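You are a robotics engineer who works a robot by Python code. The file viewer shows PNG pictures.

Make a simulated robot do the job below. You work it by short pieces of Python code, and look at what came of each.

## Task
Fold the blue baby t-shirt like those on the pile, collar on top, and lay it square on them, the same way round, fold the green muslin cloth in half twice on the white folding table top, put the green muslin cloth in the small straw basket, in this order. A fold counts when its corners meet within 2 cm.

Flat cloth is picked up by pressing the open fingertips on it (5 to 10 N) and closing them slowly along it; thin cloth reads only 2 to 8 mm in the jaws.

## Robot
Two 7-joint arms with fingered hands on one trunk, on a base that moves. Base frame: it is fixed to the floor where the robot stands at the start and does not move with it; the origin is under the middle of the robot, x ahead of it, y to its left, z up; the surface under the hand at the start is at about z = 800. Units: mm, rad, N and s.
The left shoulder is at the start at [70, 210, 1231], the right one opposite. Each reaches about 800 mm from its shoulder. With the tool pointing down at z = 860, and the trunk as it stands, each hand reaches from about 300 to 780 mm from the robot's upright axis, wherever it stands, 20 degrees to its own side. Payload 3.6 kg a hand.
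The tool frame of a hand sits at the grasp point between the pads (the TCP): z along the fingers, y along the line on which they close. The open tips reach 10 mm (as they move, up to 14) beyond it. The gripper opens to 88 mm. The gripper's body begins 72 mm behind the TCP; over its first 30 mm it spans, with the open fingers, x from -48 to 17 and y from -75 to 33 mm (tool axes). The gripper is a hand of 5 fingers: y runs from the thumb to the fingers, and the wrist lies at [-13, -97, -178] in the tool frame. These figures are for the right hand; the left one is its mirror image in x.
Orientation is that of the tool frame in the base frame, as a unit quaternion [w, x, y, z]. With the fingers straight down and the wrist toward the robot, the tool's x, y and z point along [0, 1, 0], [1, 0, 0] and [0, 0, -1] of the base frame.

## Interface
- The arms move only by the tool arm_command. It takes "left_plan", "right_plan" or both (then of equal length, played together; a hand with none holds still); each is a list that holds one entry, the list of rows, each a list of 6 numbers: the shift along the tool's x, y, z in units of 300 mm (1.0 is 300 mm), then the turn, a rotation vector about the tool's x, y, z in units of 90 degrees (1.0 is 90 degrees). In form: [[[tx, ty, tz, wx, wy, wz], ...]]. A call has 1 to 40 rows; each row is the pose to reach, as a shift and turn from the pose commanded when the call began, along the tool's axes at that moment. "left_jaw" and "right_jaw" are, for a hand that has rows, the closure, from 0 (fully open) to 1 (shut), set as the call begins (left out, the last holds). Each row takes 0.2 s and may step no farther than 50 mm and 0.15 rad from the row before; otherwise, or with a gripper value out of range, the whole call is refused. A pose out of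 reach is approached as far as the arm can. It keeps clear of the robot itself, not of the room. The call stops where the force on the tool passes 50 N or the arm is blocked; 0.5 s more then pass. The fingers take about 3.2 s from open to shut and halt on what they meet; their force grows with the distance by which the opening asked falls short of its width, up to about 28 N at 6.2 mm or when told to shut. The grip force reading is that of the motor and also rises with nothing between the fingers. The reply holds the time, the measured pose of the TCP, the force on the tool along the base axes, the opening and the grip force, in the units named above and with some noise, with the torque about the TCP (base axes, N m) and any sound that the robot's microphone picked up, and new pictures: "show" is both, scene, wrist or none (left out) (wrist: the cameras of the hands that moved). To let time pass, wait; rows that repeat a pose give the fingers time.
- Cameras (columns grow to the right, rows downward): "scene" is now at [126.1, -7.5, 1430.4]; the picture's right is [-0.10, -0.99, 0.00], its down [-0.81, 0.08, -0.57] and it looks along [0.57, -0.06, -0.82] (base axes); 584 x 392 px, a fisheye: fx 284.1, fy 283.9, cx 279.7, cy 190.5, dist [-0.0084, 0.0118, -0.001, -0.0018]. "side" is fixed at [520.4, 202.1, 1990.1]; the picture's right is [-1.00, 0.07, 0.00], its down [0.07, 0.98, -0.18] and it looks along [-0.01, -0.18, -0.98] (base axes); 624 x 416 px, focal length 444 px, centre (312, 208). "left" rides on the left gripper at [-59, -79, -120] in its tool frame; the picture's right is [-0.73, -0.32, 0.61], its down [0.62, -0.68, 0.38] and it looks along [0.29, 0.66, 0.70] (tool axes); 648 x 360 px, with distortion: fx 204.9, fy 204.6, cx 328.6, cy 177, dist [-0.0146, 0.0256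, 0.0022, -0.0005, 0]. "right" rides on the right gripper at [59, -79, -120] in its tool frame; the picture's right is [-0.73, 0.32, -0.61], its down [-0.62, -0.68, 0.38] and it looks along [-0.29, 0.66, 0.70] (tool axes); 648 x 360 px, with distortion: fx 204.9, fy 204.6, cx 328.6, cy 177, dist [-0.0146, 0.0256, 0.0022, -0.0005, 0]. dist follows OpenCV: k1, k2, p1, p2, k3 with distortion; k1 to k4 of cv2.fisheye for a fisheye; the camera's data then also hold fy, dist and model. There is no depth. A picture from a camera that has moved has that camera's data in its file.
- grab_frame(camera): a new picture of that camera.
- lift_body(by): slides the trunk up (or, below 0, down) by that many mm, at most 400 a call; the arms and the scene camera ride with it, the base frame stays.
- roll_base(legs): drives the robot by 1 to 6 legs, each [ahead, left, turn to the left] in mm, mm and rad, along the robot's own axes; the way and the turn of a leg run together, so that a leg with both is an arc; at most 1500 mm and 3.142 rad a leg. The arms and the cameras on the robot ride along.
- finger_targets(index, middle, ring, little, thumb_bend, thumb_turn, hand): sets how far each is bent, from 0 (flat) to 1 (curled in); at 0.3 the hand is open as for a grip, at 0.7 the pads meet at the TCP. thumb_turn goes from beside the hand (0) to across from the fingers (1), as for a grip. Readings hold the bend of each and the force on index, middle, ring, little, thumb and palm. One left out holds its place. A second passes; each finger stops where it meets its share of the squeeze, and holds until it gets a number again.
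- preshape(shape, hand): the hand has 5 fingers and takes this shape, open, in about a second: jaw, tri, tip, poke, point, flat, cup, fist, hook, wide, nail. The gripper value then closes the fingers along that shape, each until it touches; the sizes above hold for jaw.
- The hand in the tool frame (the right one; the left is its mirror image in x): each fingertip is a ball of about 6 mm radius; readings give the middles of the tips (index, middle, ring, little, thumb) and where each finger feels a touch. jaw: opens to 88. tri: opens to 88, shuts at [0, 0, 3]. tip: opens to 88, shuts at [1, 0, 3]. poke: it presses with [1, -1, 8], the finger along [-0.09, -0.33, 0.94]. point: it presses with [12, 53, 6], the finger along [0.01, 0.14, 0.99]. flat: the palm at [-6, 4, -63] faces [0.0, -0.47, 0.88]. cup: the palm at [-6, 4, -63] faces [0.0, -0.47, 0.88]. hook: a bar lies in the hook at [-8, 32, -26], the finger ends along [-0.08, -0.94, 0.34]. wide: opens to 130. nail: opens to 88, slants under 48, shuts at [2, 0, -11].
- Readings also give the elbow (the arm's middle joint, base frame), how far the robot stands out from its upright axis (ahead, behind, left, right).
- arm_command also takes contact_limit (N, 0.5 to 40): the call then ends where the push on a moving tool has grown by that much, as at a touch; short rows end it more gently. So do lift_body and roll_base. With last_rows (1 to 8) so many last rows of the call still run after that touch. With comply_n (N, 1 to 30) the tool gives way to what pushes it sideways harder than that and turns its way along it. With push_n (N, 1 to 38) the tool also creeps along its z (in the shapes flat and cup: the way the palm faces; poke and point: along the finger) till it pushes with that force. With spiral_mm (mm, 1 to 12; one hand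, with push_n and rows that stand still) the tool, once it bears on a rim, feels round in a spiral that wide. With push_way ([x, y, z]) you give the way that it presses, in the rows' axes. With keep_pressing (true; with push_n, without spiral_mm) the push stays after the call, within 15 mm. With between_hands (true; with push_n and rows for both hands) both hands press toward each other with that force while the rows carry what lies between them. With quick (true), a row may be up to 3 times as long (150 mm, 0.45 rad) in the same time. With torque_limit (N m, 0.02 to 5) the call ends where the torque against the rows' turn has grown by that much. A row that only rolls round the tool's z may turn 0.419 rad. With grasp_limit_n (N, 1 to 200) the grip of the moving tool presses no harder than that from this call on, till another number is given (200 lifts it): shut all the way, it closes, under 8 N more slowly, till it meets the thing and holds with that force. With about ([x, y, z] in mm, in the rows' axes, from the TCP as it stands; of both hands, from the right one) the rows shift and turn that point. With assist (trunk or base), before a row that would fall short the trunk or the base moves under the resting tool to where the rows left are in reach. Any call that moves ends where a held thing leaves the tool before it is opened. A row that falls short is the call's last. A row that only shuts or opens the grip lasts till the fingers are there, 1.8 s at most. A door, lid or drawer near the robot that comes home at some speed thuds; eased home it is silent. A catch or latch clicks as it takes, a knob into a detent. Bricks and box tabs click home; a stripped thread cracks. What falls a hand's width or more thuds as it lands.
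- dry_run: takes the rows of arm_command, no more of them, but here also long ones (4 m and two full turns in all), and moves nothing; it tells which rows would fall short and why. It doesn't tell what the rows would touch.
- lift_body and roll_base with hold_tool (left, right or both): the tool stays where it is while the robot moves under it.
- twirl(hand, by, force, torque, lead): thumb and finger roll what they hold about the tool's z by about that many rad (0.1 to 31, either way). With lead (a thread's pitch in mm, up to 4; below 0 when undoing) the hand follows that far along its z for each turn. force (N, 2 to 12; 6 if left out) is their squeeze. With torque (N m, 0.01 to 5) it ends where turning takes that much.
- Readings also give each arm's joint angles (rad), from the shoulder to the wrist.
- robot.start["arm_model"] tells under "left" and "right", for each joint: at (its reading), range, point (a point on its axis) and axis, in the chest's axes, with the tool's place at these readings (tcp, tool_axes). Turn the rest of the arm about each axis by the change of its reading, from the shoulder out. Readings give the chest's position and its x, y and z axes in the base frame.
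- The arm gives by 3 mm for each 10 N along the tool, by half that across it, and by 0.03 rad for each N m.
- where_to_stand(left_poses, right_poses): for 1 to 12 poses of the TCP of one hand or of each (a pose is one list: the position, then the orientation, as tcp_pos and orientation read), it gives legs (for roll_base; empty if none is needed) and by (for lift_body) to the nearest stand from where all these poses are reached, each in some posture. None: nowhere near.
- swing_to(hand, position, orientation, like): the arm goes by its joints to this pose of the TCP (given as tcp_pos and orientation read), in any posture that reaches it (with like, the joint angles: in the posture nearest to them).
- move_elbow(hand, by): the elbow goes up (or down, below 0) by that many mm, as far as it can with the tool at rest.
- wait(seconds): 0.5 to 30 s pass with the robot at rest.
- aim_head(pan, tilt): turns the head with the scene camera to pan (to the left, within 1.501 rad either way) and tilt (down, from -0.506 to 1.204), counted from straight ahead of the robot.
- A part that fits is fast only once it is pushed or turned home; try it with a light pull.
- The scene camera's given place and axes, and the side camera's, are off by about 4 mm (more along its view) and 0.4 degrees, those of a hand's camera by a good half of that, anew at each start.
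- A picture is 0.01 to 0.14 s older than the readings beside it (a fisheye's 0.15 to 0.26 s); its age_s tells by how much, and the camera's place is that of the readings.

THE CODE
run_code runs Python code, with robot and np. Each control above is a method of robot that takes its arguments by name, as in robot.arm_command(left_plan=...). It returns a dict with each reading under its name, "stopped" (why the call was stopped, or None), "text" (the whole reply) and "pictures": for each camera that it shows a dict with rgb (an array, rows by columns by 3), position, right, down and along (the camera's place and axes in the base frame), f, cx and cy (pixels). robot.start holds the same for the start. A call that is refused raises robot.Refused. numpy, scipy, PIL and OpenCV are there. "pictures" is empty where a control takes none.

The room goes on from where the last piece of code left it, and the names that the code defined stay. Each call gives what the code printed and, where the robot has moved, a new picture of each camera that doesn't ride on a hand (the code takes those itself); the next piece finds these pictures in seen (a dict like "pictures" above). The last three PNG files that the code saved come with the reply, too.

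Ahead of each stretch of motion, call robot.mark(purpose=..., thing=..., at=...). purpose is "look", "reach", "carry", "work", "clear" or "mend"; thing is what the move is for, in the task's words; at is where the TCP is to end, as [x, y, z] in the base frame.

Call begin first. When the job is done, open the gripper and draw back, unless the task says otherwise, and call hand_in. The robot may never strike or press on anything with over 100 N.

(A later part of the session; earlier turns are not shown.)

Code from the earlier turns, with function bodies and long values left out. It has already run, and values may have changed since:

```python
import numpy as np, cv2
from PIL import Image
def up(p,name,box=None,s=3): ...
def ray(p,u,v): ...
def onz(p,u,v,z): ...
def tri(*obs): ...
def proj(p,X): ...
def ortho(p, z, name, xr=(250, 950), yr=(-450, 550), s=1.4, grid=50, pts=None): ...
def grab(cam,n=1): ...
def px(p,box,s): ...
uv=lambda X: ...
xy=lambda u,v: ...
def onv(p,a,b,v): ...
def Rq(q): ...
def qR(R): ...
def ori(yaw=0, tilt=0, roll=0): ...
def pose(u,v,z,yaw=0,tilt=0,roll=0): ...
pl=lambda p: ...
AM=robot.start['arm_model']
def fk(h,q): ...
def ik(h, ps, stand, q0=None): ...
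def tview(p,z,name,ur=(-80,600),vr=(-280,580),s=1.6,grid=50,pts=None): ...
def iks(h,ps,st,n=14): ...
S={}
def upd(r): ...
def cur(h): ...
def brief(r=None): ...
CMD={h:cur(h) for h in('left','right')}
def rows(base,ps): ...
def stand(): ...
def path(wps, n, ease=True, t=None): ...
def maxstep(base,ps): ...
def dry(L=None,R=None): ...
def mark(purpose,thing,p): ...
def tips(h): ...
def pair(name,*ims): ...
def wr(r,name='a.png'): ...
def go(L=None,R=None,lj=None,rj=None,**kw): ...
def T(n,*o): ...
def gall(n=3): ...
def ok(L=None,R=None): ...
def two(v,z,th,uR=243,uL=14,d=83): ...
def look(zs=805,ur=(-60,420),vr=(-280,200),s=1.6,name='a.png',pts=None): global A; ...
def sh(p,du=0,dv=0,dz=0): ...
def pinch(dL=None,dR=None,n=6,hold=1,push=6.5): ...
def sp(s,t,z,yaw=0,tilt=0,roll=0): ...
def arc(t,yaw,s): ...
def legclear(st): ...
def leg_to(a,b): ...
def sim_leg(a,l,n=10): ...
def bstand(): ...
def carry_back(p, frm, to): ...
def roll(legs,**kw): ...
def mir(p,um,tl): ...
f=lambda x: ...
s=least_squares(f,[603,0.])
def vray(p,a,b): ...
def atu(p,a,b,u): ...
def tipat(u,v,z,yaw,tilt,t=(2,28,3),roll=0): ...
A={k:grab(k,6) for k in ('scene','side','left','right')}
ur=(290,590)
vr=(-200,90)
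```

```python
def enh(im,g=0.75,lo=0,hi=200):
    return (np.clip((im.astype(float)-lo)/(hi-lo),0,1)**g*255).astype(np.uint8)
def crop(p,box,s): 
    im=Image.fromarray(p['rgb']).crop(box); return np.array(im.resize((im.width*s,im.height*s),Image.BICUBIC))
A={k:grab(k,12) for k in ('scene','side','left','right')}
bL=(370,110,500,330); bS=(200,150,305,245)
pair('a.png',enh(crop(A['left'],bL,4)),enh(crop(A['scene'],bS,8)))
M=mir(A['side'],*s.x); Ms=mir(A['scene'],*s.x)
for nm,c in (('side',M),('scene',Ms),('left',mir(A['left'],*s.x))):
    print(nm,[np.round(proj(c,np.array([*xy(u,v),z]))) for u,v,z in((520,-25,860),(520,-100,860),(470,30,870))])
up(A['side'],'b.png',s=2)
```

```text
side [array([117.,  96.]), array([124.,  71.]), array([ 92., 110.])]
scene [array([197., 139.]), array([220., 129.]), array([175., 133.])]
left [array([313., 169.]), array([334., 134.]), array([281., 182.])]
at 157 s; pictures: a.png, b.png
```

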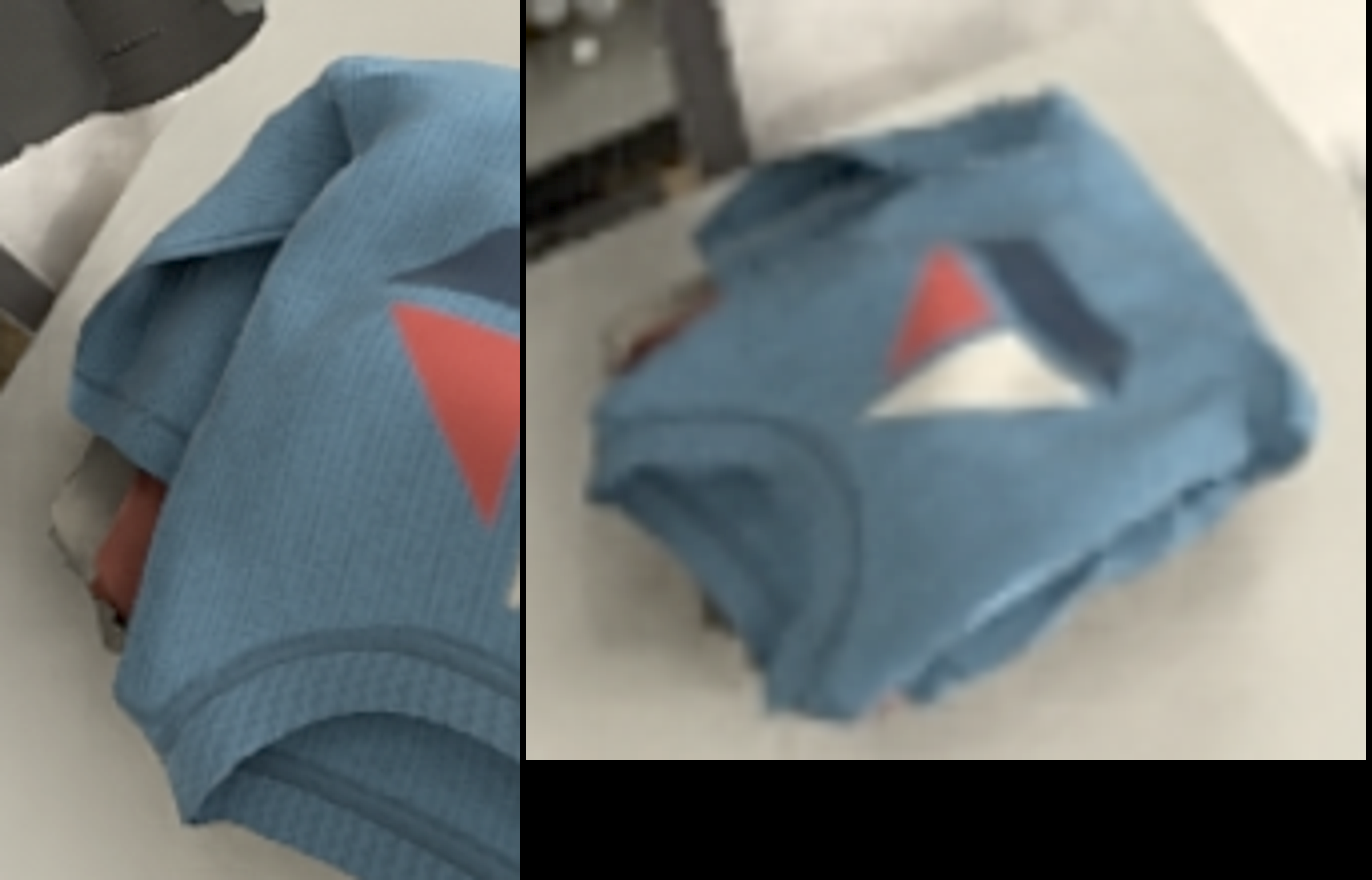

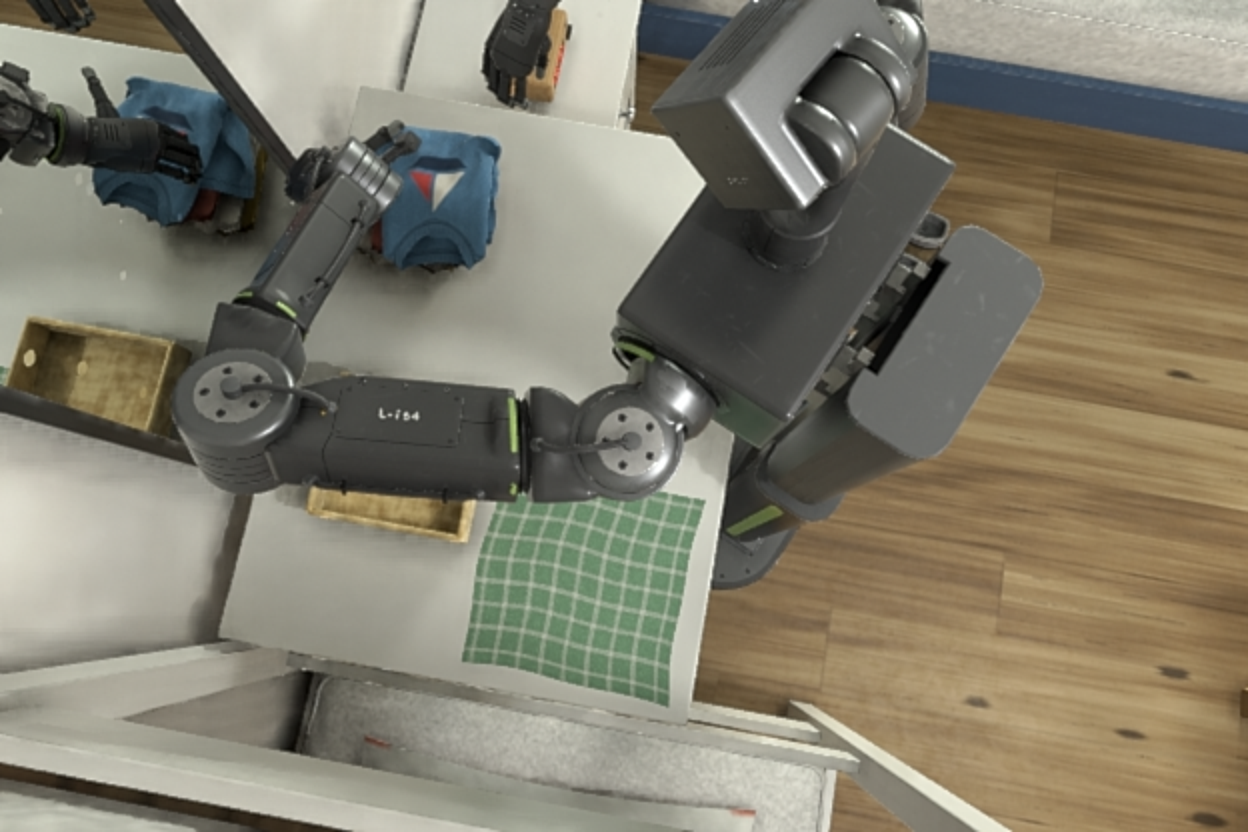

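```python
l=px(A['left'],bL,4); c_=px(A['scene'],bS,8); c=lambda a,b:c_(a-526,b)
T('hem corner',l(70,410),c(695,240))
T('flap edge turn',l(150,263),c(815,153))
T('flap edge under',l(283,238),c(915,180))
T('fold far corner',l(335,60),c(1058,92))
T('hem under top',l(167,482),c(722,288))
T('far shoulder',l(117,692),c(595,408))
T('far neck tip',l(188,822),c(590,495))
T('red sail top',l(390,303),c(938,245))
T('red sail tip',l(490,528),c(888,380))
T('red corner',l(95,582),c(620,360))
T('white corner',l(52,530),c(603,335))
bM=(40,30,150,130)
pair('a.png',enh(crop(A['side'],bM,7),0.6,0,170),enh(crop(A['side'],(170,50,260,150),7),0.6,0,170))
```

```text
hem corner [528.1 -28.5] 841.5 [3.1, 3.1]
flap edge turn [518.4 -76. ] 867.8 [0.6, 0.6]
flap edge under [484.7 -95.3] 876.5 [0.8, 0.8]
fold far corner [ 503.7 -156.5] 864.1 [0.5, 0.5]
hem under top [475.5 -23.6] 880.0 [2.1, 2.1]
far shoulder [461.6  27.3] 872.3 [3.1, 3.1]
far neck tip [436.2  40.1] 868.9 [3.1, 3.1]
red sail top [453.1 -87.2] 883.3 [1.9, 1.9]
red sail tip [416.5 -50.8] 884.2 [3.2, 3.2]
red corner [488.   11.9] 852.3 [2.5, 2.5]
white corner [519.4  10.6] 826.2 [2.0, 2.0]
at 157 s; pictures: a.png
```

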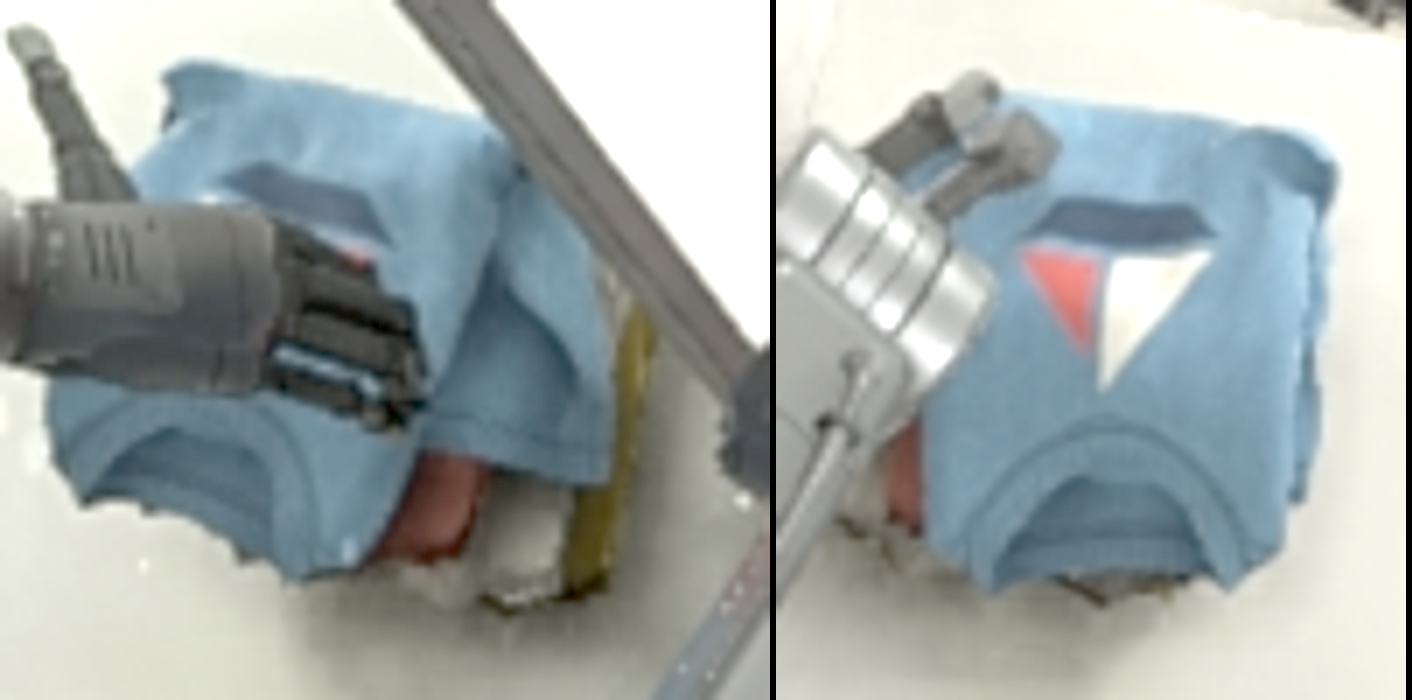

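```python
print({k:(np.round(v,2) if not isinstance(v,(dict,str,type(None))) else '') for k,v in S.items() if 'joint' in k or 'chest' in k})
print(stand())
for h,yaws in (('left',(5,0,-10,-20)),('right',(0,10,20))):
  for yaw in yaws:
    for tilt in (-15,-8):
        p=tipat(509,-40,850,yaw,tilt,t=(0,-24,3))
        st=(*bstand(),1231) if len(bstand())==3 else bstand()
        q,e,el=ik(h,p,st,np.array(S[h+'_joints']) if h+'_joints' in S else None)
        print(h,yaw,tilt,np.round(q,2),np.round(e,1),np.round(el))
```

```text
{'left_joint angles': array([ 1.79,  0.64, -2.08,  1.93,  0.88, -1.03,  1.57]), 'right_joint angles': array([ 1.25,  0.96, -1.44,  1.87,  1.84, -1.04, -0.89]), 'chest position': array([ 332. ,  -39.7, 1230.8]), 'chest axes': array([[ 0.79, -0.62, -0.  ],
       [ 0.62,  0.79,  0.  ],
       [ 0.  , -0.  ,  1.  ]]), "left joints allow a turn about the tool's z of": array([ 0.7 , -1.57]), "right joints allow a turn about the tool's z of": array([ 1.57, -2.27])}
(np.float64(-48.5), np.float64(114.9), np.float64(-24.096682002091004), 1230.8)
left 5 -15 [-1.1   2.52  0.56  1.89  1.1  -0.55  2.02] 155.6 [ 385.  336. 1326.]
left 5 -8 [-1.1   2.52  0.56  1.92  0.96 -0.6   2.12] 154.6 [ 385.  336. 1326.]
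left 0 -15 [-1.1   2.52  0.56  1.89  1.08 -0.53  1.96] 155.4 [ 385.  336. 1326.]
left 0 -8 [-1.1   2.52  0.56  1.91  0.92 -0.57  2.07] 153.6 [ 385.  336. 1326.]
left -10 -15 [-1.1   2.52  0.56  1.88  1.04 -0.48  1.83] 155.2 [ 385.  336. 1326.]
left -10 -8 [-1.1   2.52  0.55  1.91  0.86 -0.51  1.97] 151.7 [ 385.  336. 1326.]
left -20 -15 [-1.1   2.52  0.55  1.88  1.01 -0.43  1.7 ] 155.2 [ 385.  336. 1326.]
left -20 -8 [-1.1   2.52  0.55  1.91  0.81 -0.45  1.86] 150.2 [ 385.  336. 1326.]
right 0 -15 [ 1.29 -0.24 -1.88  0.51  1.46 -0.86  0.46] 0.0 [ 219. -123. 1142.]
right 0 -8 [ 1.36 -0.12 -1.99  0.81  1.32 -0.73  0.76] 0.0 [ 218. -163. 1157.]
right 10 -15 [ 1.27 -0.26 -1.82  0.47  1.52 -0.86  0.2 ] 0.0 [ 218. -119. 1139.]
right 10 -8 [ 1.34 -0.11 -1.94  0.79  1.4  -0.7   0.48] 0.0 [ 216. -165. 1152.]
right 20 -15 [ 1.25 -0.28 -1.76  0.39  1.57 -0.87 -0.08] 0.0 [ 218. -109. 1136.]
right 20 -8 [ 1.3  -0.11 -1.86  0.74  1.49 -0.7   0.17] 0.0 [ 214. -165. 1144.]
at 157 s; pictures: none, as the robot has not moved
```

```python
st=(*bstand(),1231)
for h,yaws in (('left',(5,0,-10,-20)),):
  print(np.round(AM[h]['range'],2).tolist())
  for yaw in yaws:
    for (u,z,tilt) in ((509,850,-15),(465,892,-5)):
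        p=tipat(u,-40,z,yaw,tilt,t=(0,-24,3))
        q,e,el=ik(h,p,st,np.array(S[h+'_joint angles']))
        print(h,yaw,tilt,np.round(q,2),np.round(e,1),np.round(el))
print(tips('left')); print(np.round(S['left_fingertips'])); print(np.round(S['right_fingertips']),S['right_opening'] if 'right_opening' in S else list(S))
```

```text
[[-1.15, 2.97], [-0.4, 2.57], [-2.57, 2.57], [0.03, 2.51], [-2.86, 2.86], [-1.41, 1.41], [-3.0, 3.0]]
left 5 -15 [ 1.42  0.28 -1.99  1.17  1.18 -1.07  1.61] 0.0 [ 392.  215. 1175.]
left 5 -5 [ 1.55  0.33 -2.04  1.55  0.98 -1.25  1.97] 0.0 [ 399.  228. 1213.]
left 0 -15 [ 1.42  0.29 -1.99  1.17  1.19 -1.04  1.53] 0.0 [ 393.  216. 1176.]
left 0 -5 [ 1.56  0.34 -2.05  1.57  0.96 -1.21  1.91] 0.0 [ 400.  232. 1214.]
left -10 -15 [ 1.43  0.3  -1.99  1.17  1.2  -0.97  1.36] 0.0 [ 393.  219. 1177.]
left -10 -5 [ 1.56  0.37 -2.06  1.59  0.93 -1.11  1.77] 0.0 [ 402.  240. 1217.]
left -20 -15 [ 1.42  0.31 -1.99  1.17  1.22 -0.9   1.17] 0.0 [ 394.  222. 1177.]
left -20 -5 [ 1.58  0.39 -2.08  1.6   0.91 -1.    1.62] 0.0 [ 403.  248. 1219.]
[[ 515.2  -15.7  976.3]
 [ 522.1   -3.1  976.9]
 [ 526.4    9.2  979.3]
 [ 533.9   19.9  990. ]
 [ 419.5  -65.1 1054.8]]
[[ -5.  28.   3.]
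 [ 10.  29.   2.]
 [ 23.  28.   0.]
 [ 36.  30. -11.]
 [-90. -38. -76.]]
[[  5.  21.   3.]
 [ -9.  22.   3.]
 [-23.  21.   0.]
 [-36.  23. -10.]
 [  0. -22.   2.]] ['stopped', 'text', 'clock', 'left_tcp_pos', 'left_orientation', 'left_force', 'left_wrist_torque', 'left_width', 'left_gripper_force', 'left_shape', 'left_bend', 'left_finger forces', 'left_fingertips', 'left_joint angles', 'left_elbow', 'right_tcp_pos', 'right_orientation', 'right_force', 'right_wrist_torque', 'right_width', 'right_gripper_force', 'right_shape', 'right_bend', 'right_finger forces', 'right_fingertips', 'right_joint angles', 'right_elbow', 'trunk travel left (down, up)', 'robot x, y, heading', 'stands out', 'chest position', 'chest axes', 'head pan, tilt', 'arm_model', "left joints allow a turn about the tool's z of", "right joints allow a turn about the tool's z of", 'left_mean force', 'right_mean force', 'left_touch', 'right_touch']
at 157 s; pictures: none, as the robot has not moved
```

```python
TH=(0,-24,3)
p1=tipat(509,-40,915,0,-15,t=TH)
L=path([CMD['left'],p1],8)+[p1]*2
if ok(L):
    mark('mend','blue baby t-shirt',p1)
    r=go(L,None,0.6,show='wrist'); print(tips('left'))
    pl=grab('left',6)
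    im=enh(crop(pl,(230,80,500,330),4))
    Image.fromarray(im).save('a.png')
```

```text
stopped: None clock 159.3
left [530.8 -39.8] 912.7 yaw -0 w 34.6 gf 0.1 F [-0.2, 0.0, 0.0] ff [0.0, 0.0, 0.0, 0.0, 0.1, 0.1] q [1.6, 0.35, -2.01, 1.35, 1.27, -1.11, 1.57] elb [402.3 233.2] 1226.0
right [ 298.4 -190.1] 965.0 yaw 70 w 31.1 gf 0.2 F [0.2, -0.5, 0.7] ff [0.0, 0.0, 0.0, 0.1, 0.0, 0.1] q [1.24, 0.96, -1.44, 1.87, 1.84, -1.04, -0.89] elb [   4.7 -395.8] 1171.0
[[551.9 -44.2 903.9]
 [552.8 -31.  903.6]
 [553.  -16.7 906.6]
 [559.   -3.8 915.3]
 [507.  -39.8 916.4]]
at 159 s; pictures: scene, side, a.png
```

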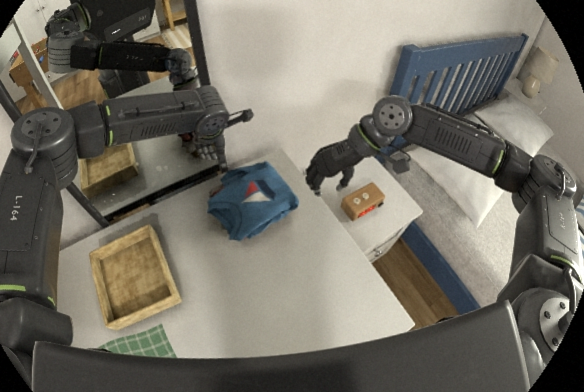

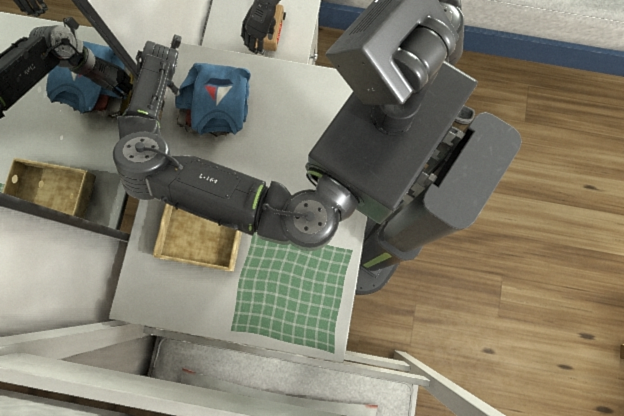

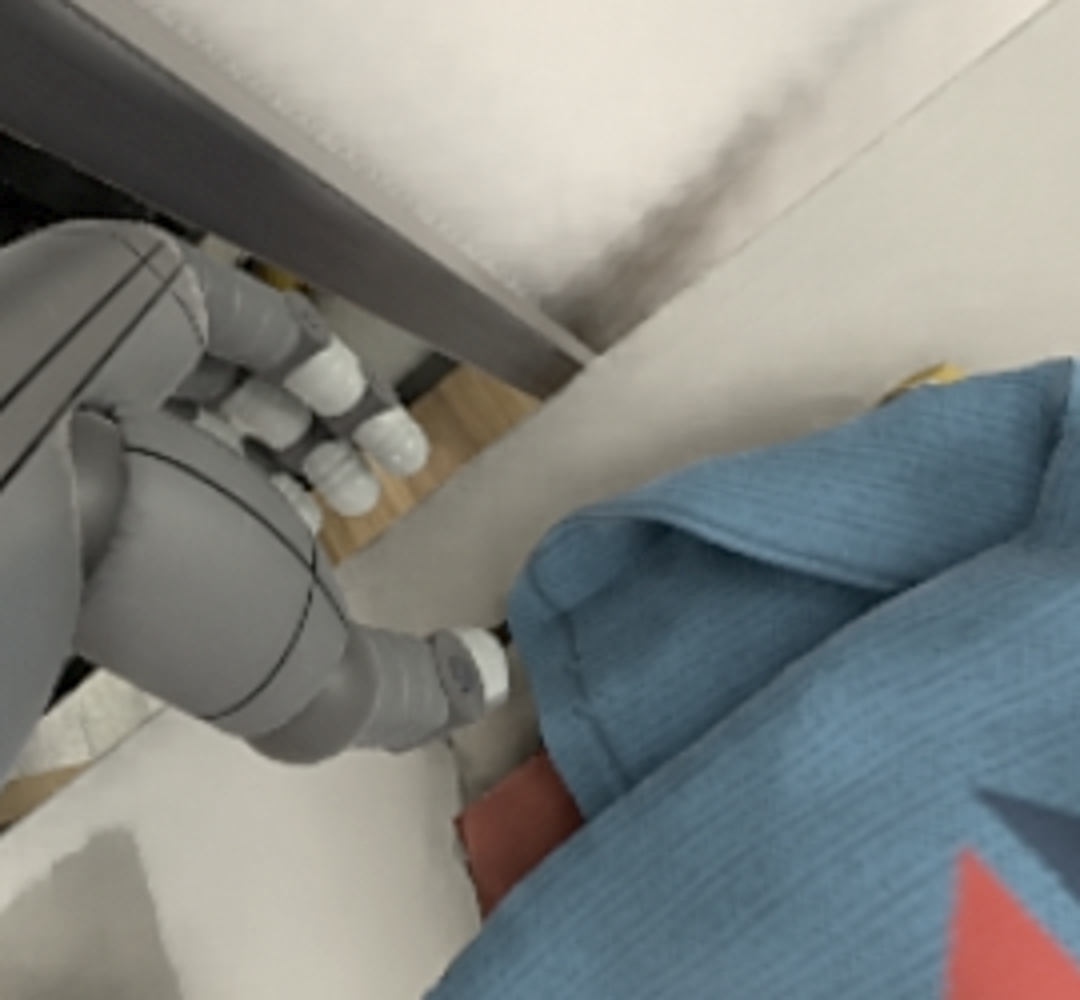

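```python
n_=px(pl,(230,80,500,330),4)
T('corner',l(72,405),n_(510,605))
T('stitch end',l(74,378),n_(527,565))
T('seam turn',l(150,263),n_(660,520))
T('seam under',l(283,240),n_(895,590))
T('red corner',l(95,582),n_(458,820))
T('red sail top',l(390,303),n_(965,848))
T('hull tip',l(385,282),n_(972,790))
T('stitch bend',l(110,400),n_(570,620))
for z in (850,857): print(z,uv(onz(*n_(545,753),z)),uv(onz(*n_(583,822),z)))
im=enh(crop(pl,(230,80,500,330),4))
for (u,v,z) in ((509,-40,850),(553,-44,838),(553,-31,838),(495,-40,860)):
    a=proj(pl,np.array([*xy(u,v),z])); cv2.circle(im,(int((a[0]-230+.5)*4),int((a[1]-80+.5)*4)),8,(255,0,255),2)
Image.fromarray(im).save('a.png')
```

```text
corner [524.6 -27.2] 852.2 [0.1, 0.1]
stitch end [531.  -35.4] 848.4 [0.1, 0.1]
seam turn [515.4 -74.1] 875.4 [1.1, 1.1]
seam under [484.5 -97.4] 871.9 [2.5, 2.5]
red corner [490.1  14.3] 851.2 [0.1, 0.1]
red sail top [450.3 -82.7] 892.1 [0.1, 0.1]
hull tip [454.8 -88.5] 887.0 [0.0, 0.0]
stitch bend [515.3 -35.9] 847.9 [1.4, 1.4]
850 [492.3 -14.2] [476.  -13.8]
857 [492.1 -17.2] [476.3 -16.8]
at 159 s; pictures: a.png
```

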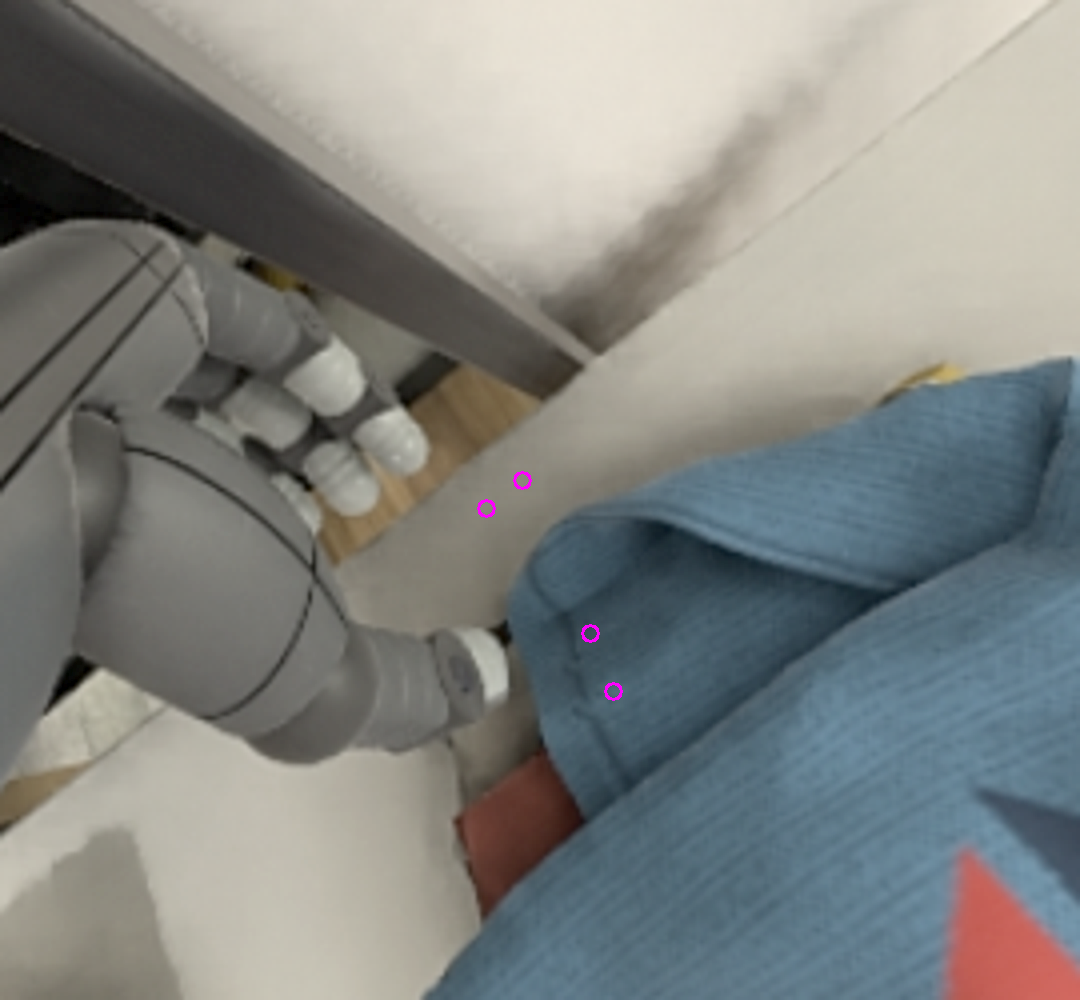

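```python
p2=tipat(511,-42,850,0,-15,t=TH)
p2a=tipat(511,-42,862,0,-15,t=TH)
L=path([CMD['left'],p2a,p2],6)
if ok(L):
    mark('mend','blue baby t-shirt',p2)
    r=go(L,None,0.6,contact_limit=4,show='wrist'); print(tips('left'))
    Image.fromarray(enh(crop(grab('left',4),(230,80,500,330),4))).save('a.png')
```

```text
stopped: None clock 162.6
left [533.8 -41.5] 848.6 yaw -0 w 34.6 gf 0.1 F [0.0, -0.2, -0.4] ff [0.1, 0.1, 0.0, 0.0, 0.0, 0.0] q [1.45, 0.29, -2.03, 1.21, 1.2, -1.03, 1.56] elb [396.  217.1] 1184.0
right [ 298.4 -190.2] 965.0 yaw 70 w 31.1 gf 0.1 F [0.1, -0.5, 0.8] ff [0.0, 0.1, 0.0, 0.1, 0.1, 0.0] q [1.24, 0.96, -1.44, 1.87, 1.84, -1.04, -0.89] elb [   4.7 -395.8] 1171.0
[[554.8 -45.9 839.8]
 [555.7 -32.7 839.6]
 [555.9 -18.4 842.6]
 [561.9  -5.6 851.3]
 [509.9 -41.6 852.2]]
at 163 s; pictures: scene, side, a.png
```

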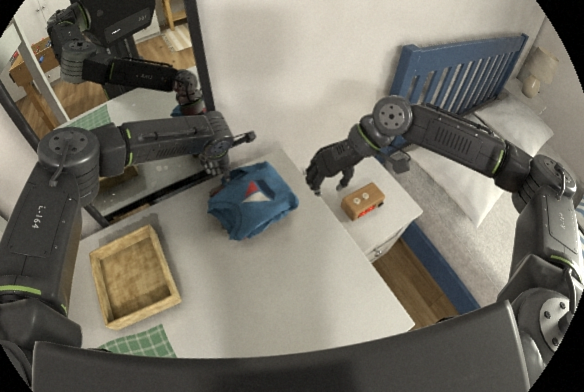

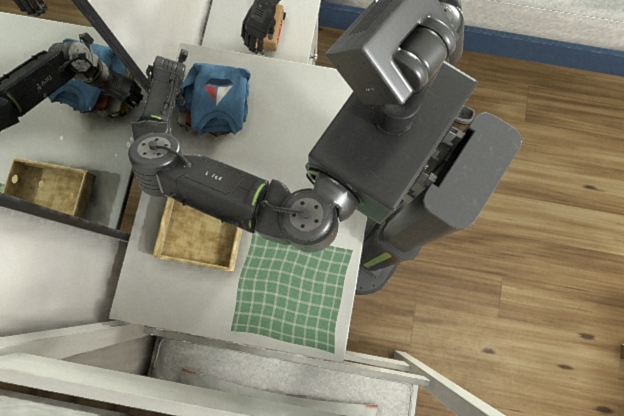

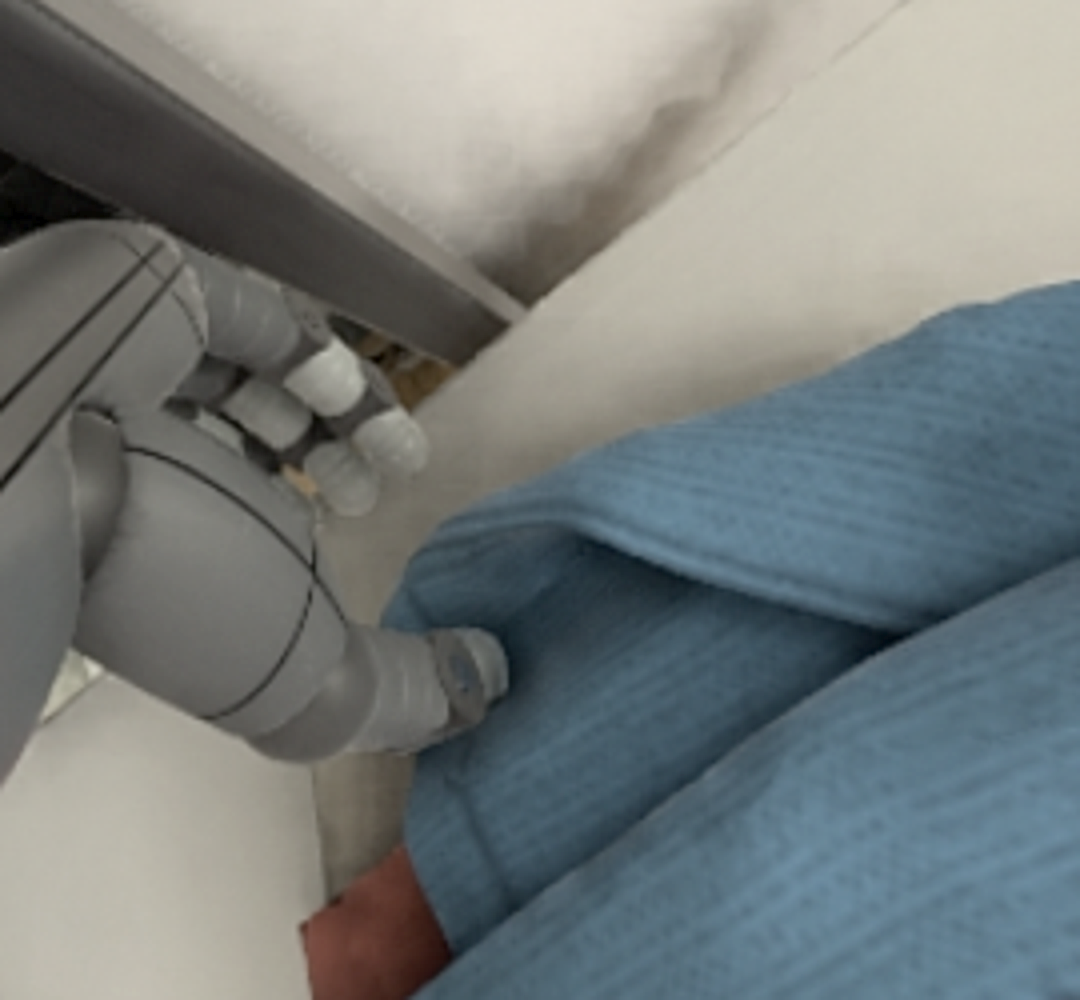

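```python
c0=CMD['left']
L=[sh(c0,-15*min(1,(i+1)/6),0,1.5*min(1,(i+1)/6)) for i in range(8)]
r=go(L,None,1.0,show='wrist'); print(tips('left'))
Image.fromarray(enh(crop(grab('left',4),(230,80,500,330),4))).save('a.png')
```

```text
stopped: None clock 164.5
left [518.9 -41.8] 850.8 yaw -0 w 0.0 gf 28.3 F [1.1, -0.8, 2.9] ff [0.1, 0.0, 0.0, 0.0, 0.0, 0.0] q [1.48, 0.3, -2.05, 1.28, 1.18, -1.03, 1.63] elb [397.4 219.6] 1191.0
right [ 298.2 -190.2] 964.9 yaw 70 w 31.1 gf 0.0 F [0.1, -0.5, 0.7] ff [0.1, 0.0, 0.0, 0.1, 0.0, 0.0] q [1.24, 0.96, -1.44, 1.87, 1.84, -1.04, -0.89] elb [   4.7 -395.8] 1171.0
[[520.9 -47.5 845.8]
 [519.3 -32.8 847. ]
 [517.7 -18.3 850.9]
 [522.4  -5.9 860. ]
 [511.1 -40.9 848.8]]
at 165 s; pictures: scene, side, a.png
```

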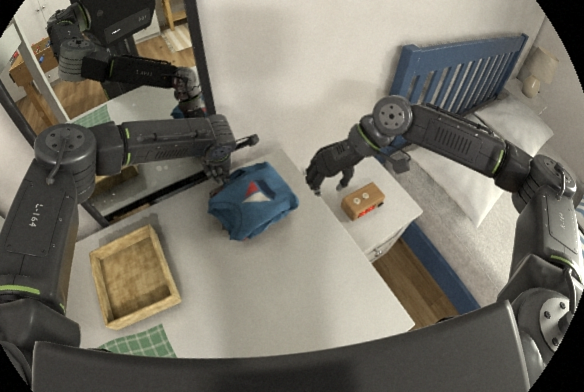

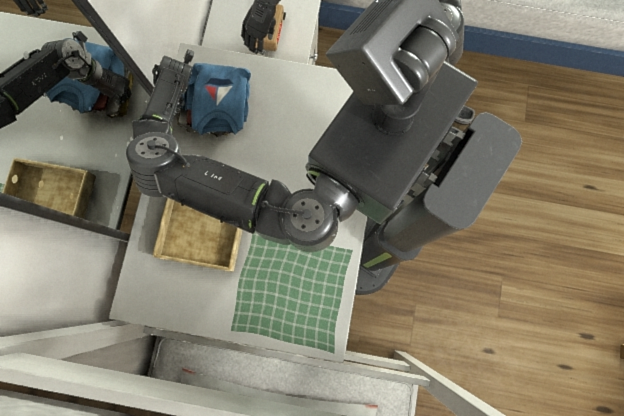

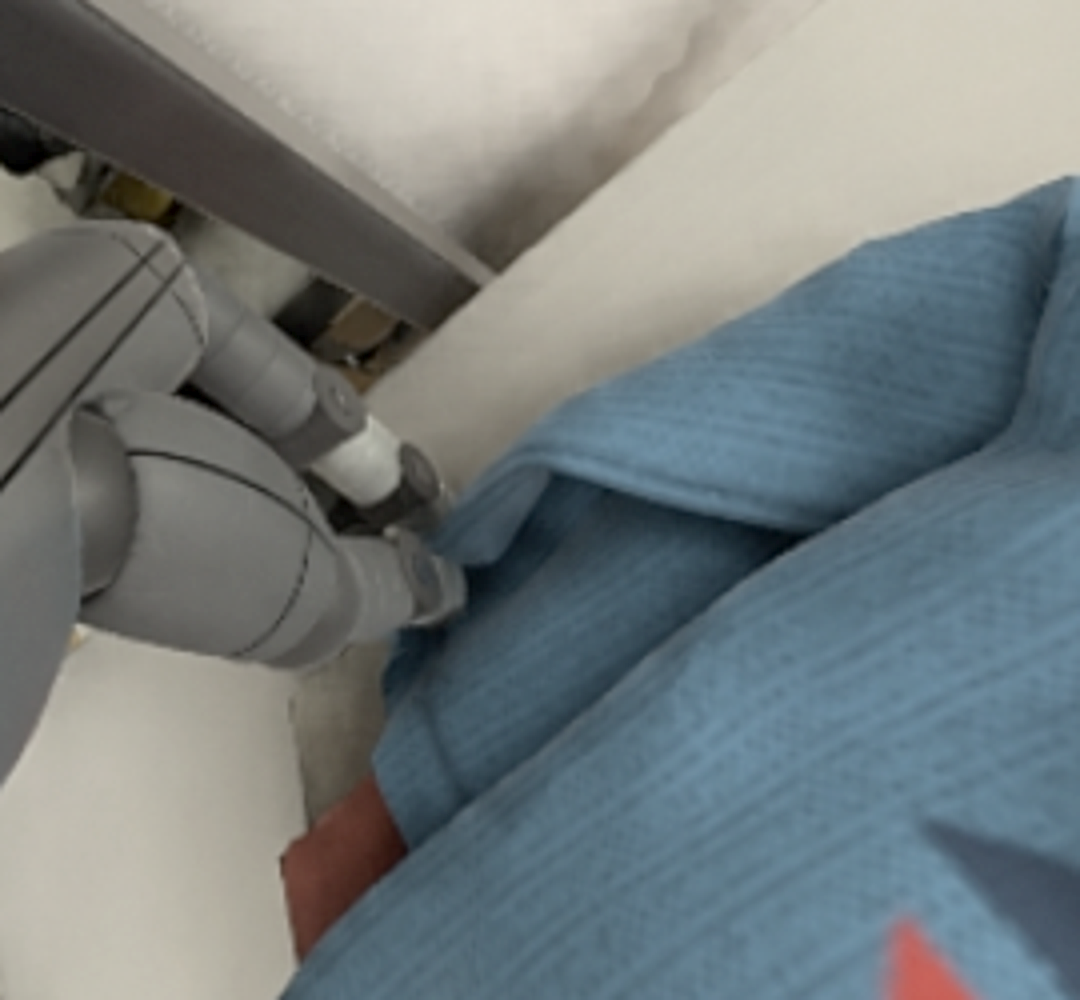

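```python
p3=pose(494,-38,886,0,-10)
L=path([CMD['left'],pose(515,-40,870,0,-14),p3],6)
if ok(L):
    mark('mend','blue baby t-shirt',p3)
    r=go(L,None,1.0,show='wrist'); print(tips('left'))
    pl2=grab('left',4); Image.fromarray(enh(crop(pl2,(230,80,500,330),4))).save('a.png')
    A=gall(); pair('b.png',enh(crop(A['scene'],(185,135,305,245),6)),enh(crop(A['side'],(40,30,260,150),4)))
```

```text
stopped: None clock 166.8
left [492.3 -37.4] 887.6 yaw -0 w 0.0 gf 28.2 F [0.2, 0.3, -0.5] ff [0.0, 0.0, 0.1, 0.0, 0.0, 0.1] q [1.57, 0.36, -2.06, 1.54, 1.06, -1.15, 1.84] elb [402.8 235.4] 1218.0
right [ 298.5 -190.1] 964.9 yaw 70 w 31.1 gf 0.0 F [0.3, -0.4, 0.8] ff [0.1, 0.1, 0.0, 0.0, 0.0, 0.0] q [1.24, 0.96, -1.44, 1.87, 1.84, -1.04, -0.89] elb [   4.7 -395.8] 1171.0
[[494.  -43.3 884.7]
 [492.2 -27.4 883.5]
 [490.4 -14.3 887.9]
 [493.7  -1.5 896.8]
 [486.9 -36.4 885.7]]
at 167 s; pictures: scene, side, a.png, b.png
```

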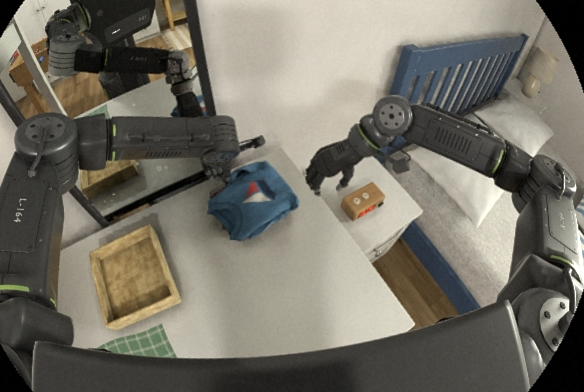

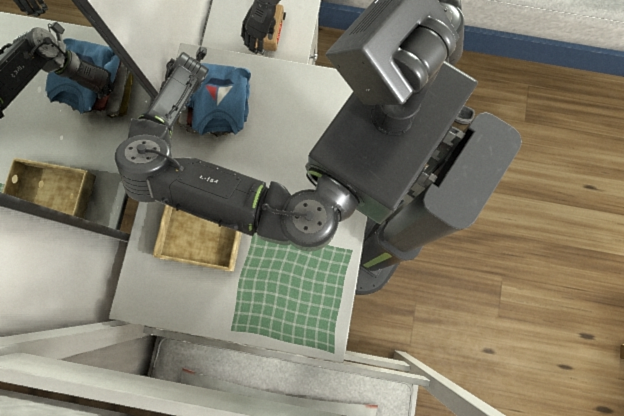

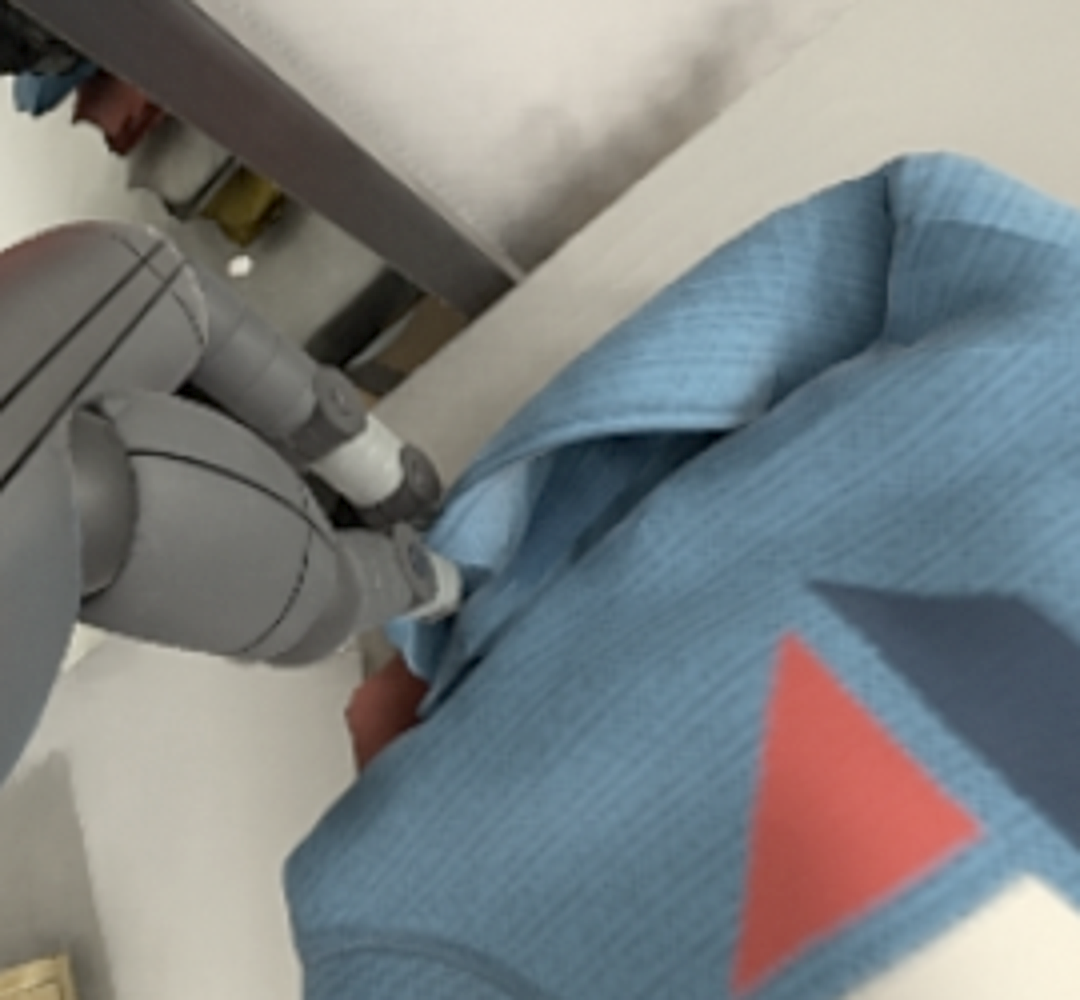

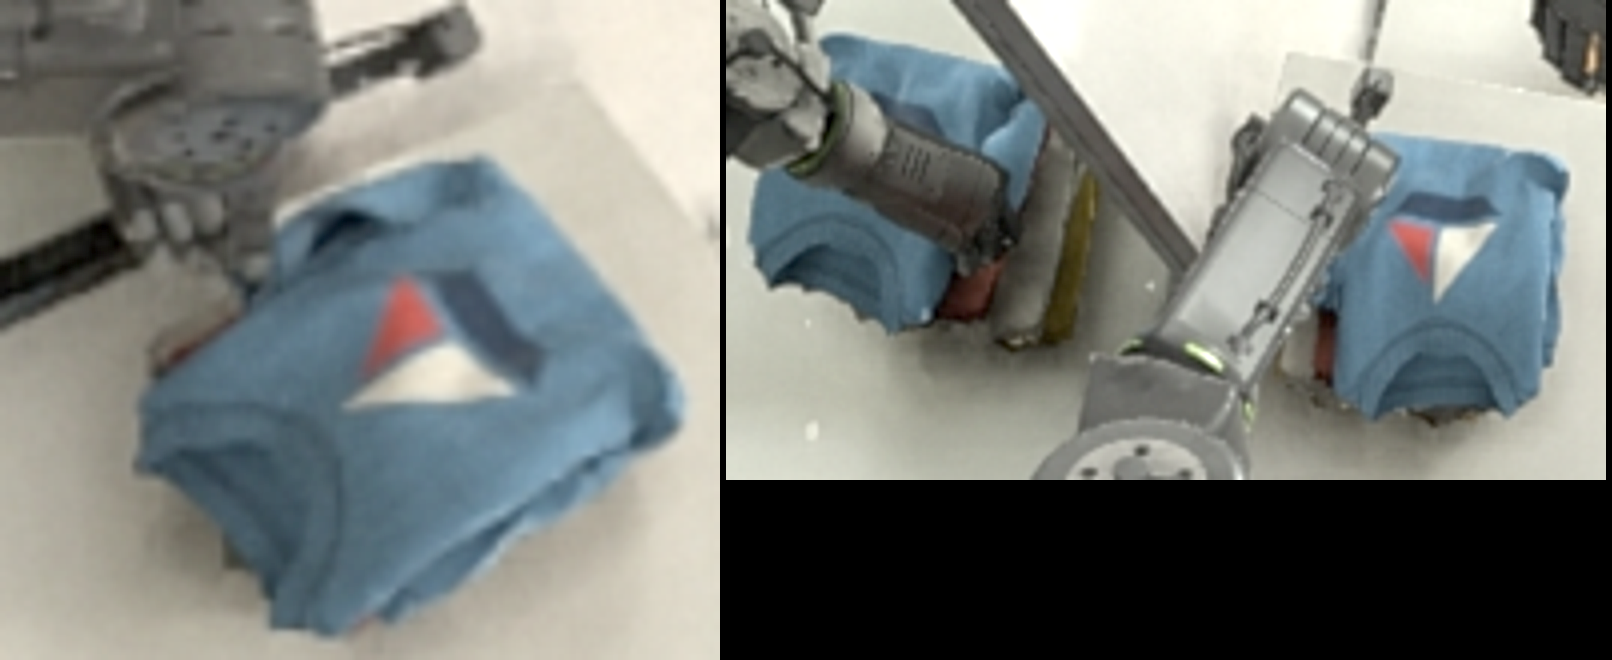

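```python
p4=pose(470,-34,886,0,0)
L=path([CMD['left'],pose(481,-36,890,0,-5),p4],5)
if ok(L):
    mark('mend','blue baby t-shirt',p4)
    r=go(L,None,1.0,show='wrist'); print(tips('left'))
    pl3=grab('left',4); Image.fromarray(enh(crop(pl3,(230,80,500,330),4))).save('a.png')
    A=gall(); pair('b.png',enh(crop(A['scene'],(185,135,305,245),6)),enh(crop(A['side'],(40,30,260,150),4)))
```

```text
stopped: None clock 168.6
left [468.5 -34.1] 888.2 yaw -0 w 0.0 gf 28.1 F [0.5, -0.5, 0.1] ff [0.0, 0.0, 0.1, 0.0, 0.1, 0.0] q [1.59, 0.33, -2.13, 1.71, 0.84, -1.28, 2.1] elb [401.8 226.9] 1222.0
right [ 298.4 -190.2] 964.9 yaw 70 w 31.1 gf 0.2 F [0.0, -0.3, 0.7] ff [0.0, 0.0, 0.0, 0.0, 0.1, 0.1] q [1.24, 0.96, -1.44, 1.87, 1.84, -1.04, -0.89] elb [   4.7 -395.8] 1171.0
[[470.7 -40.  885.6]
 [469.1 -24.1 884.2]
 [466.5 -11.  888.3]
 [468.3   1.7 897.7]
 [463.5 -33.1 885.4]]
at 169 s; pictures: scene, side, a.png, b.png
```

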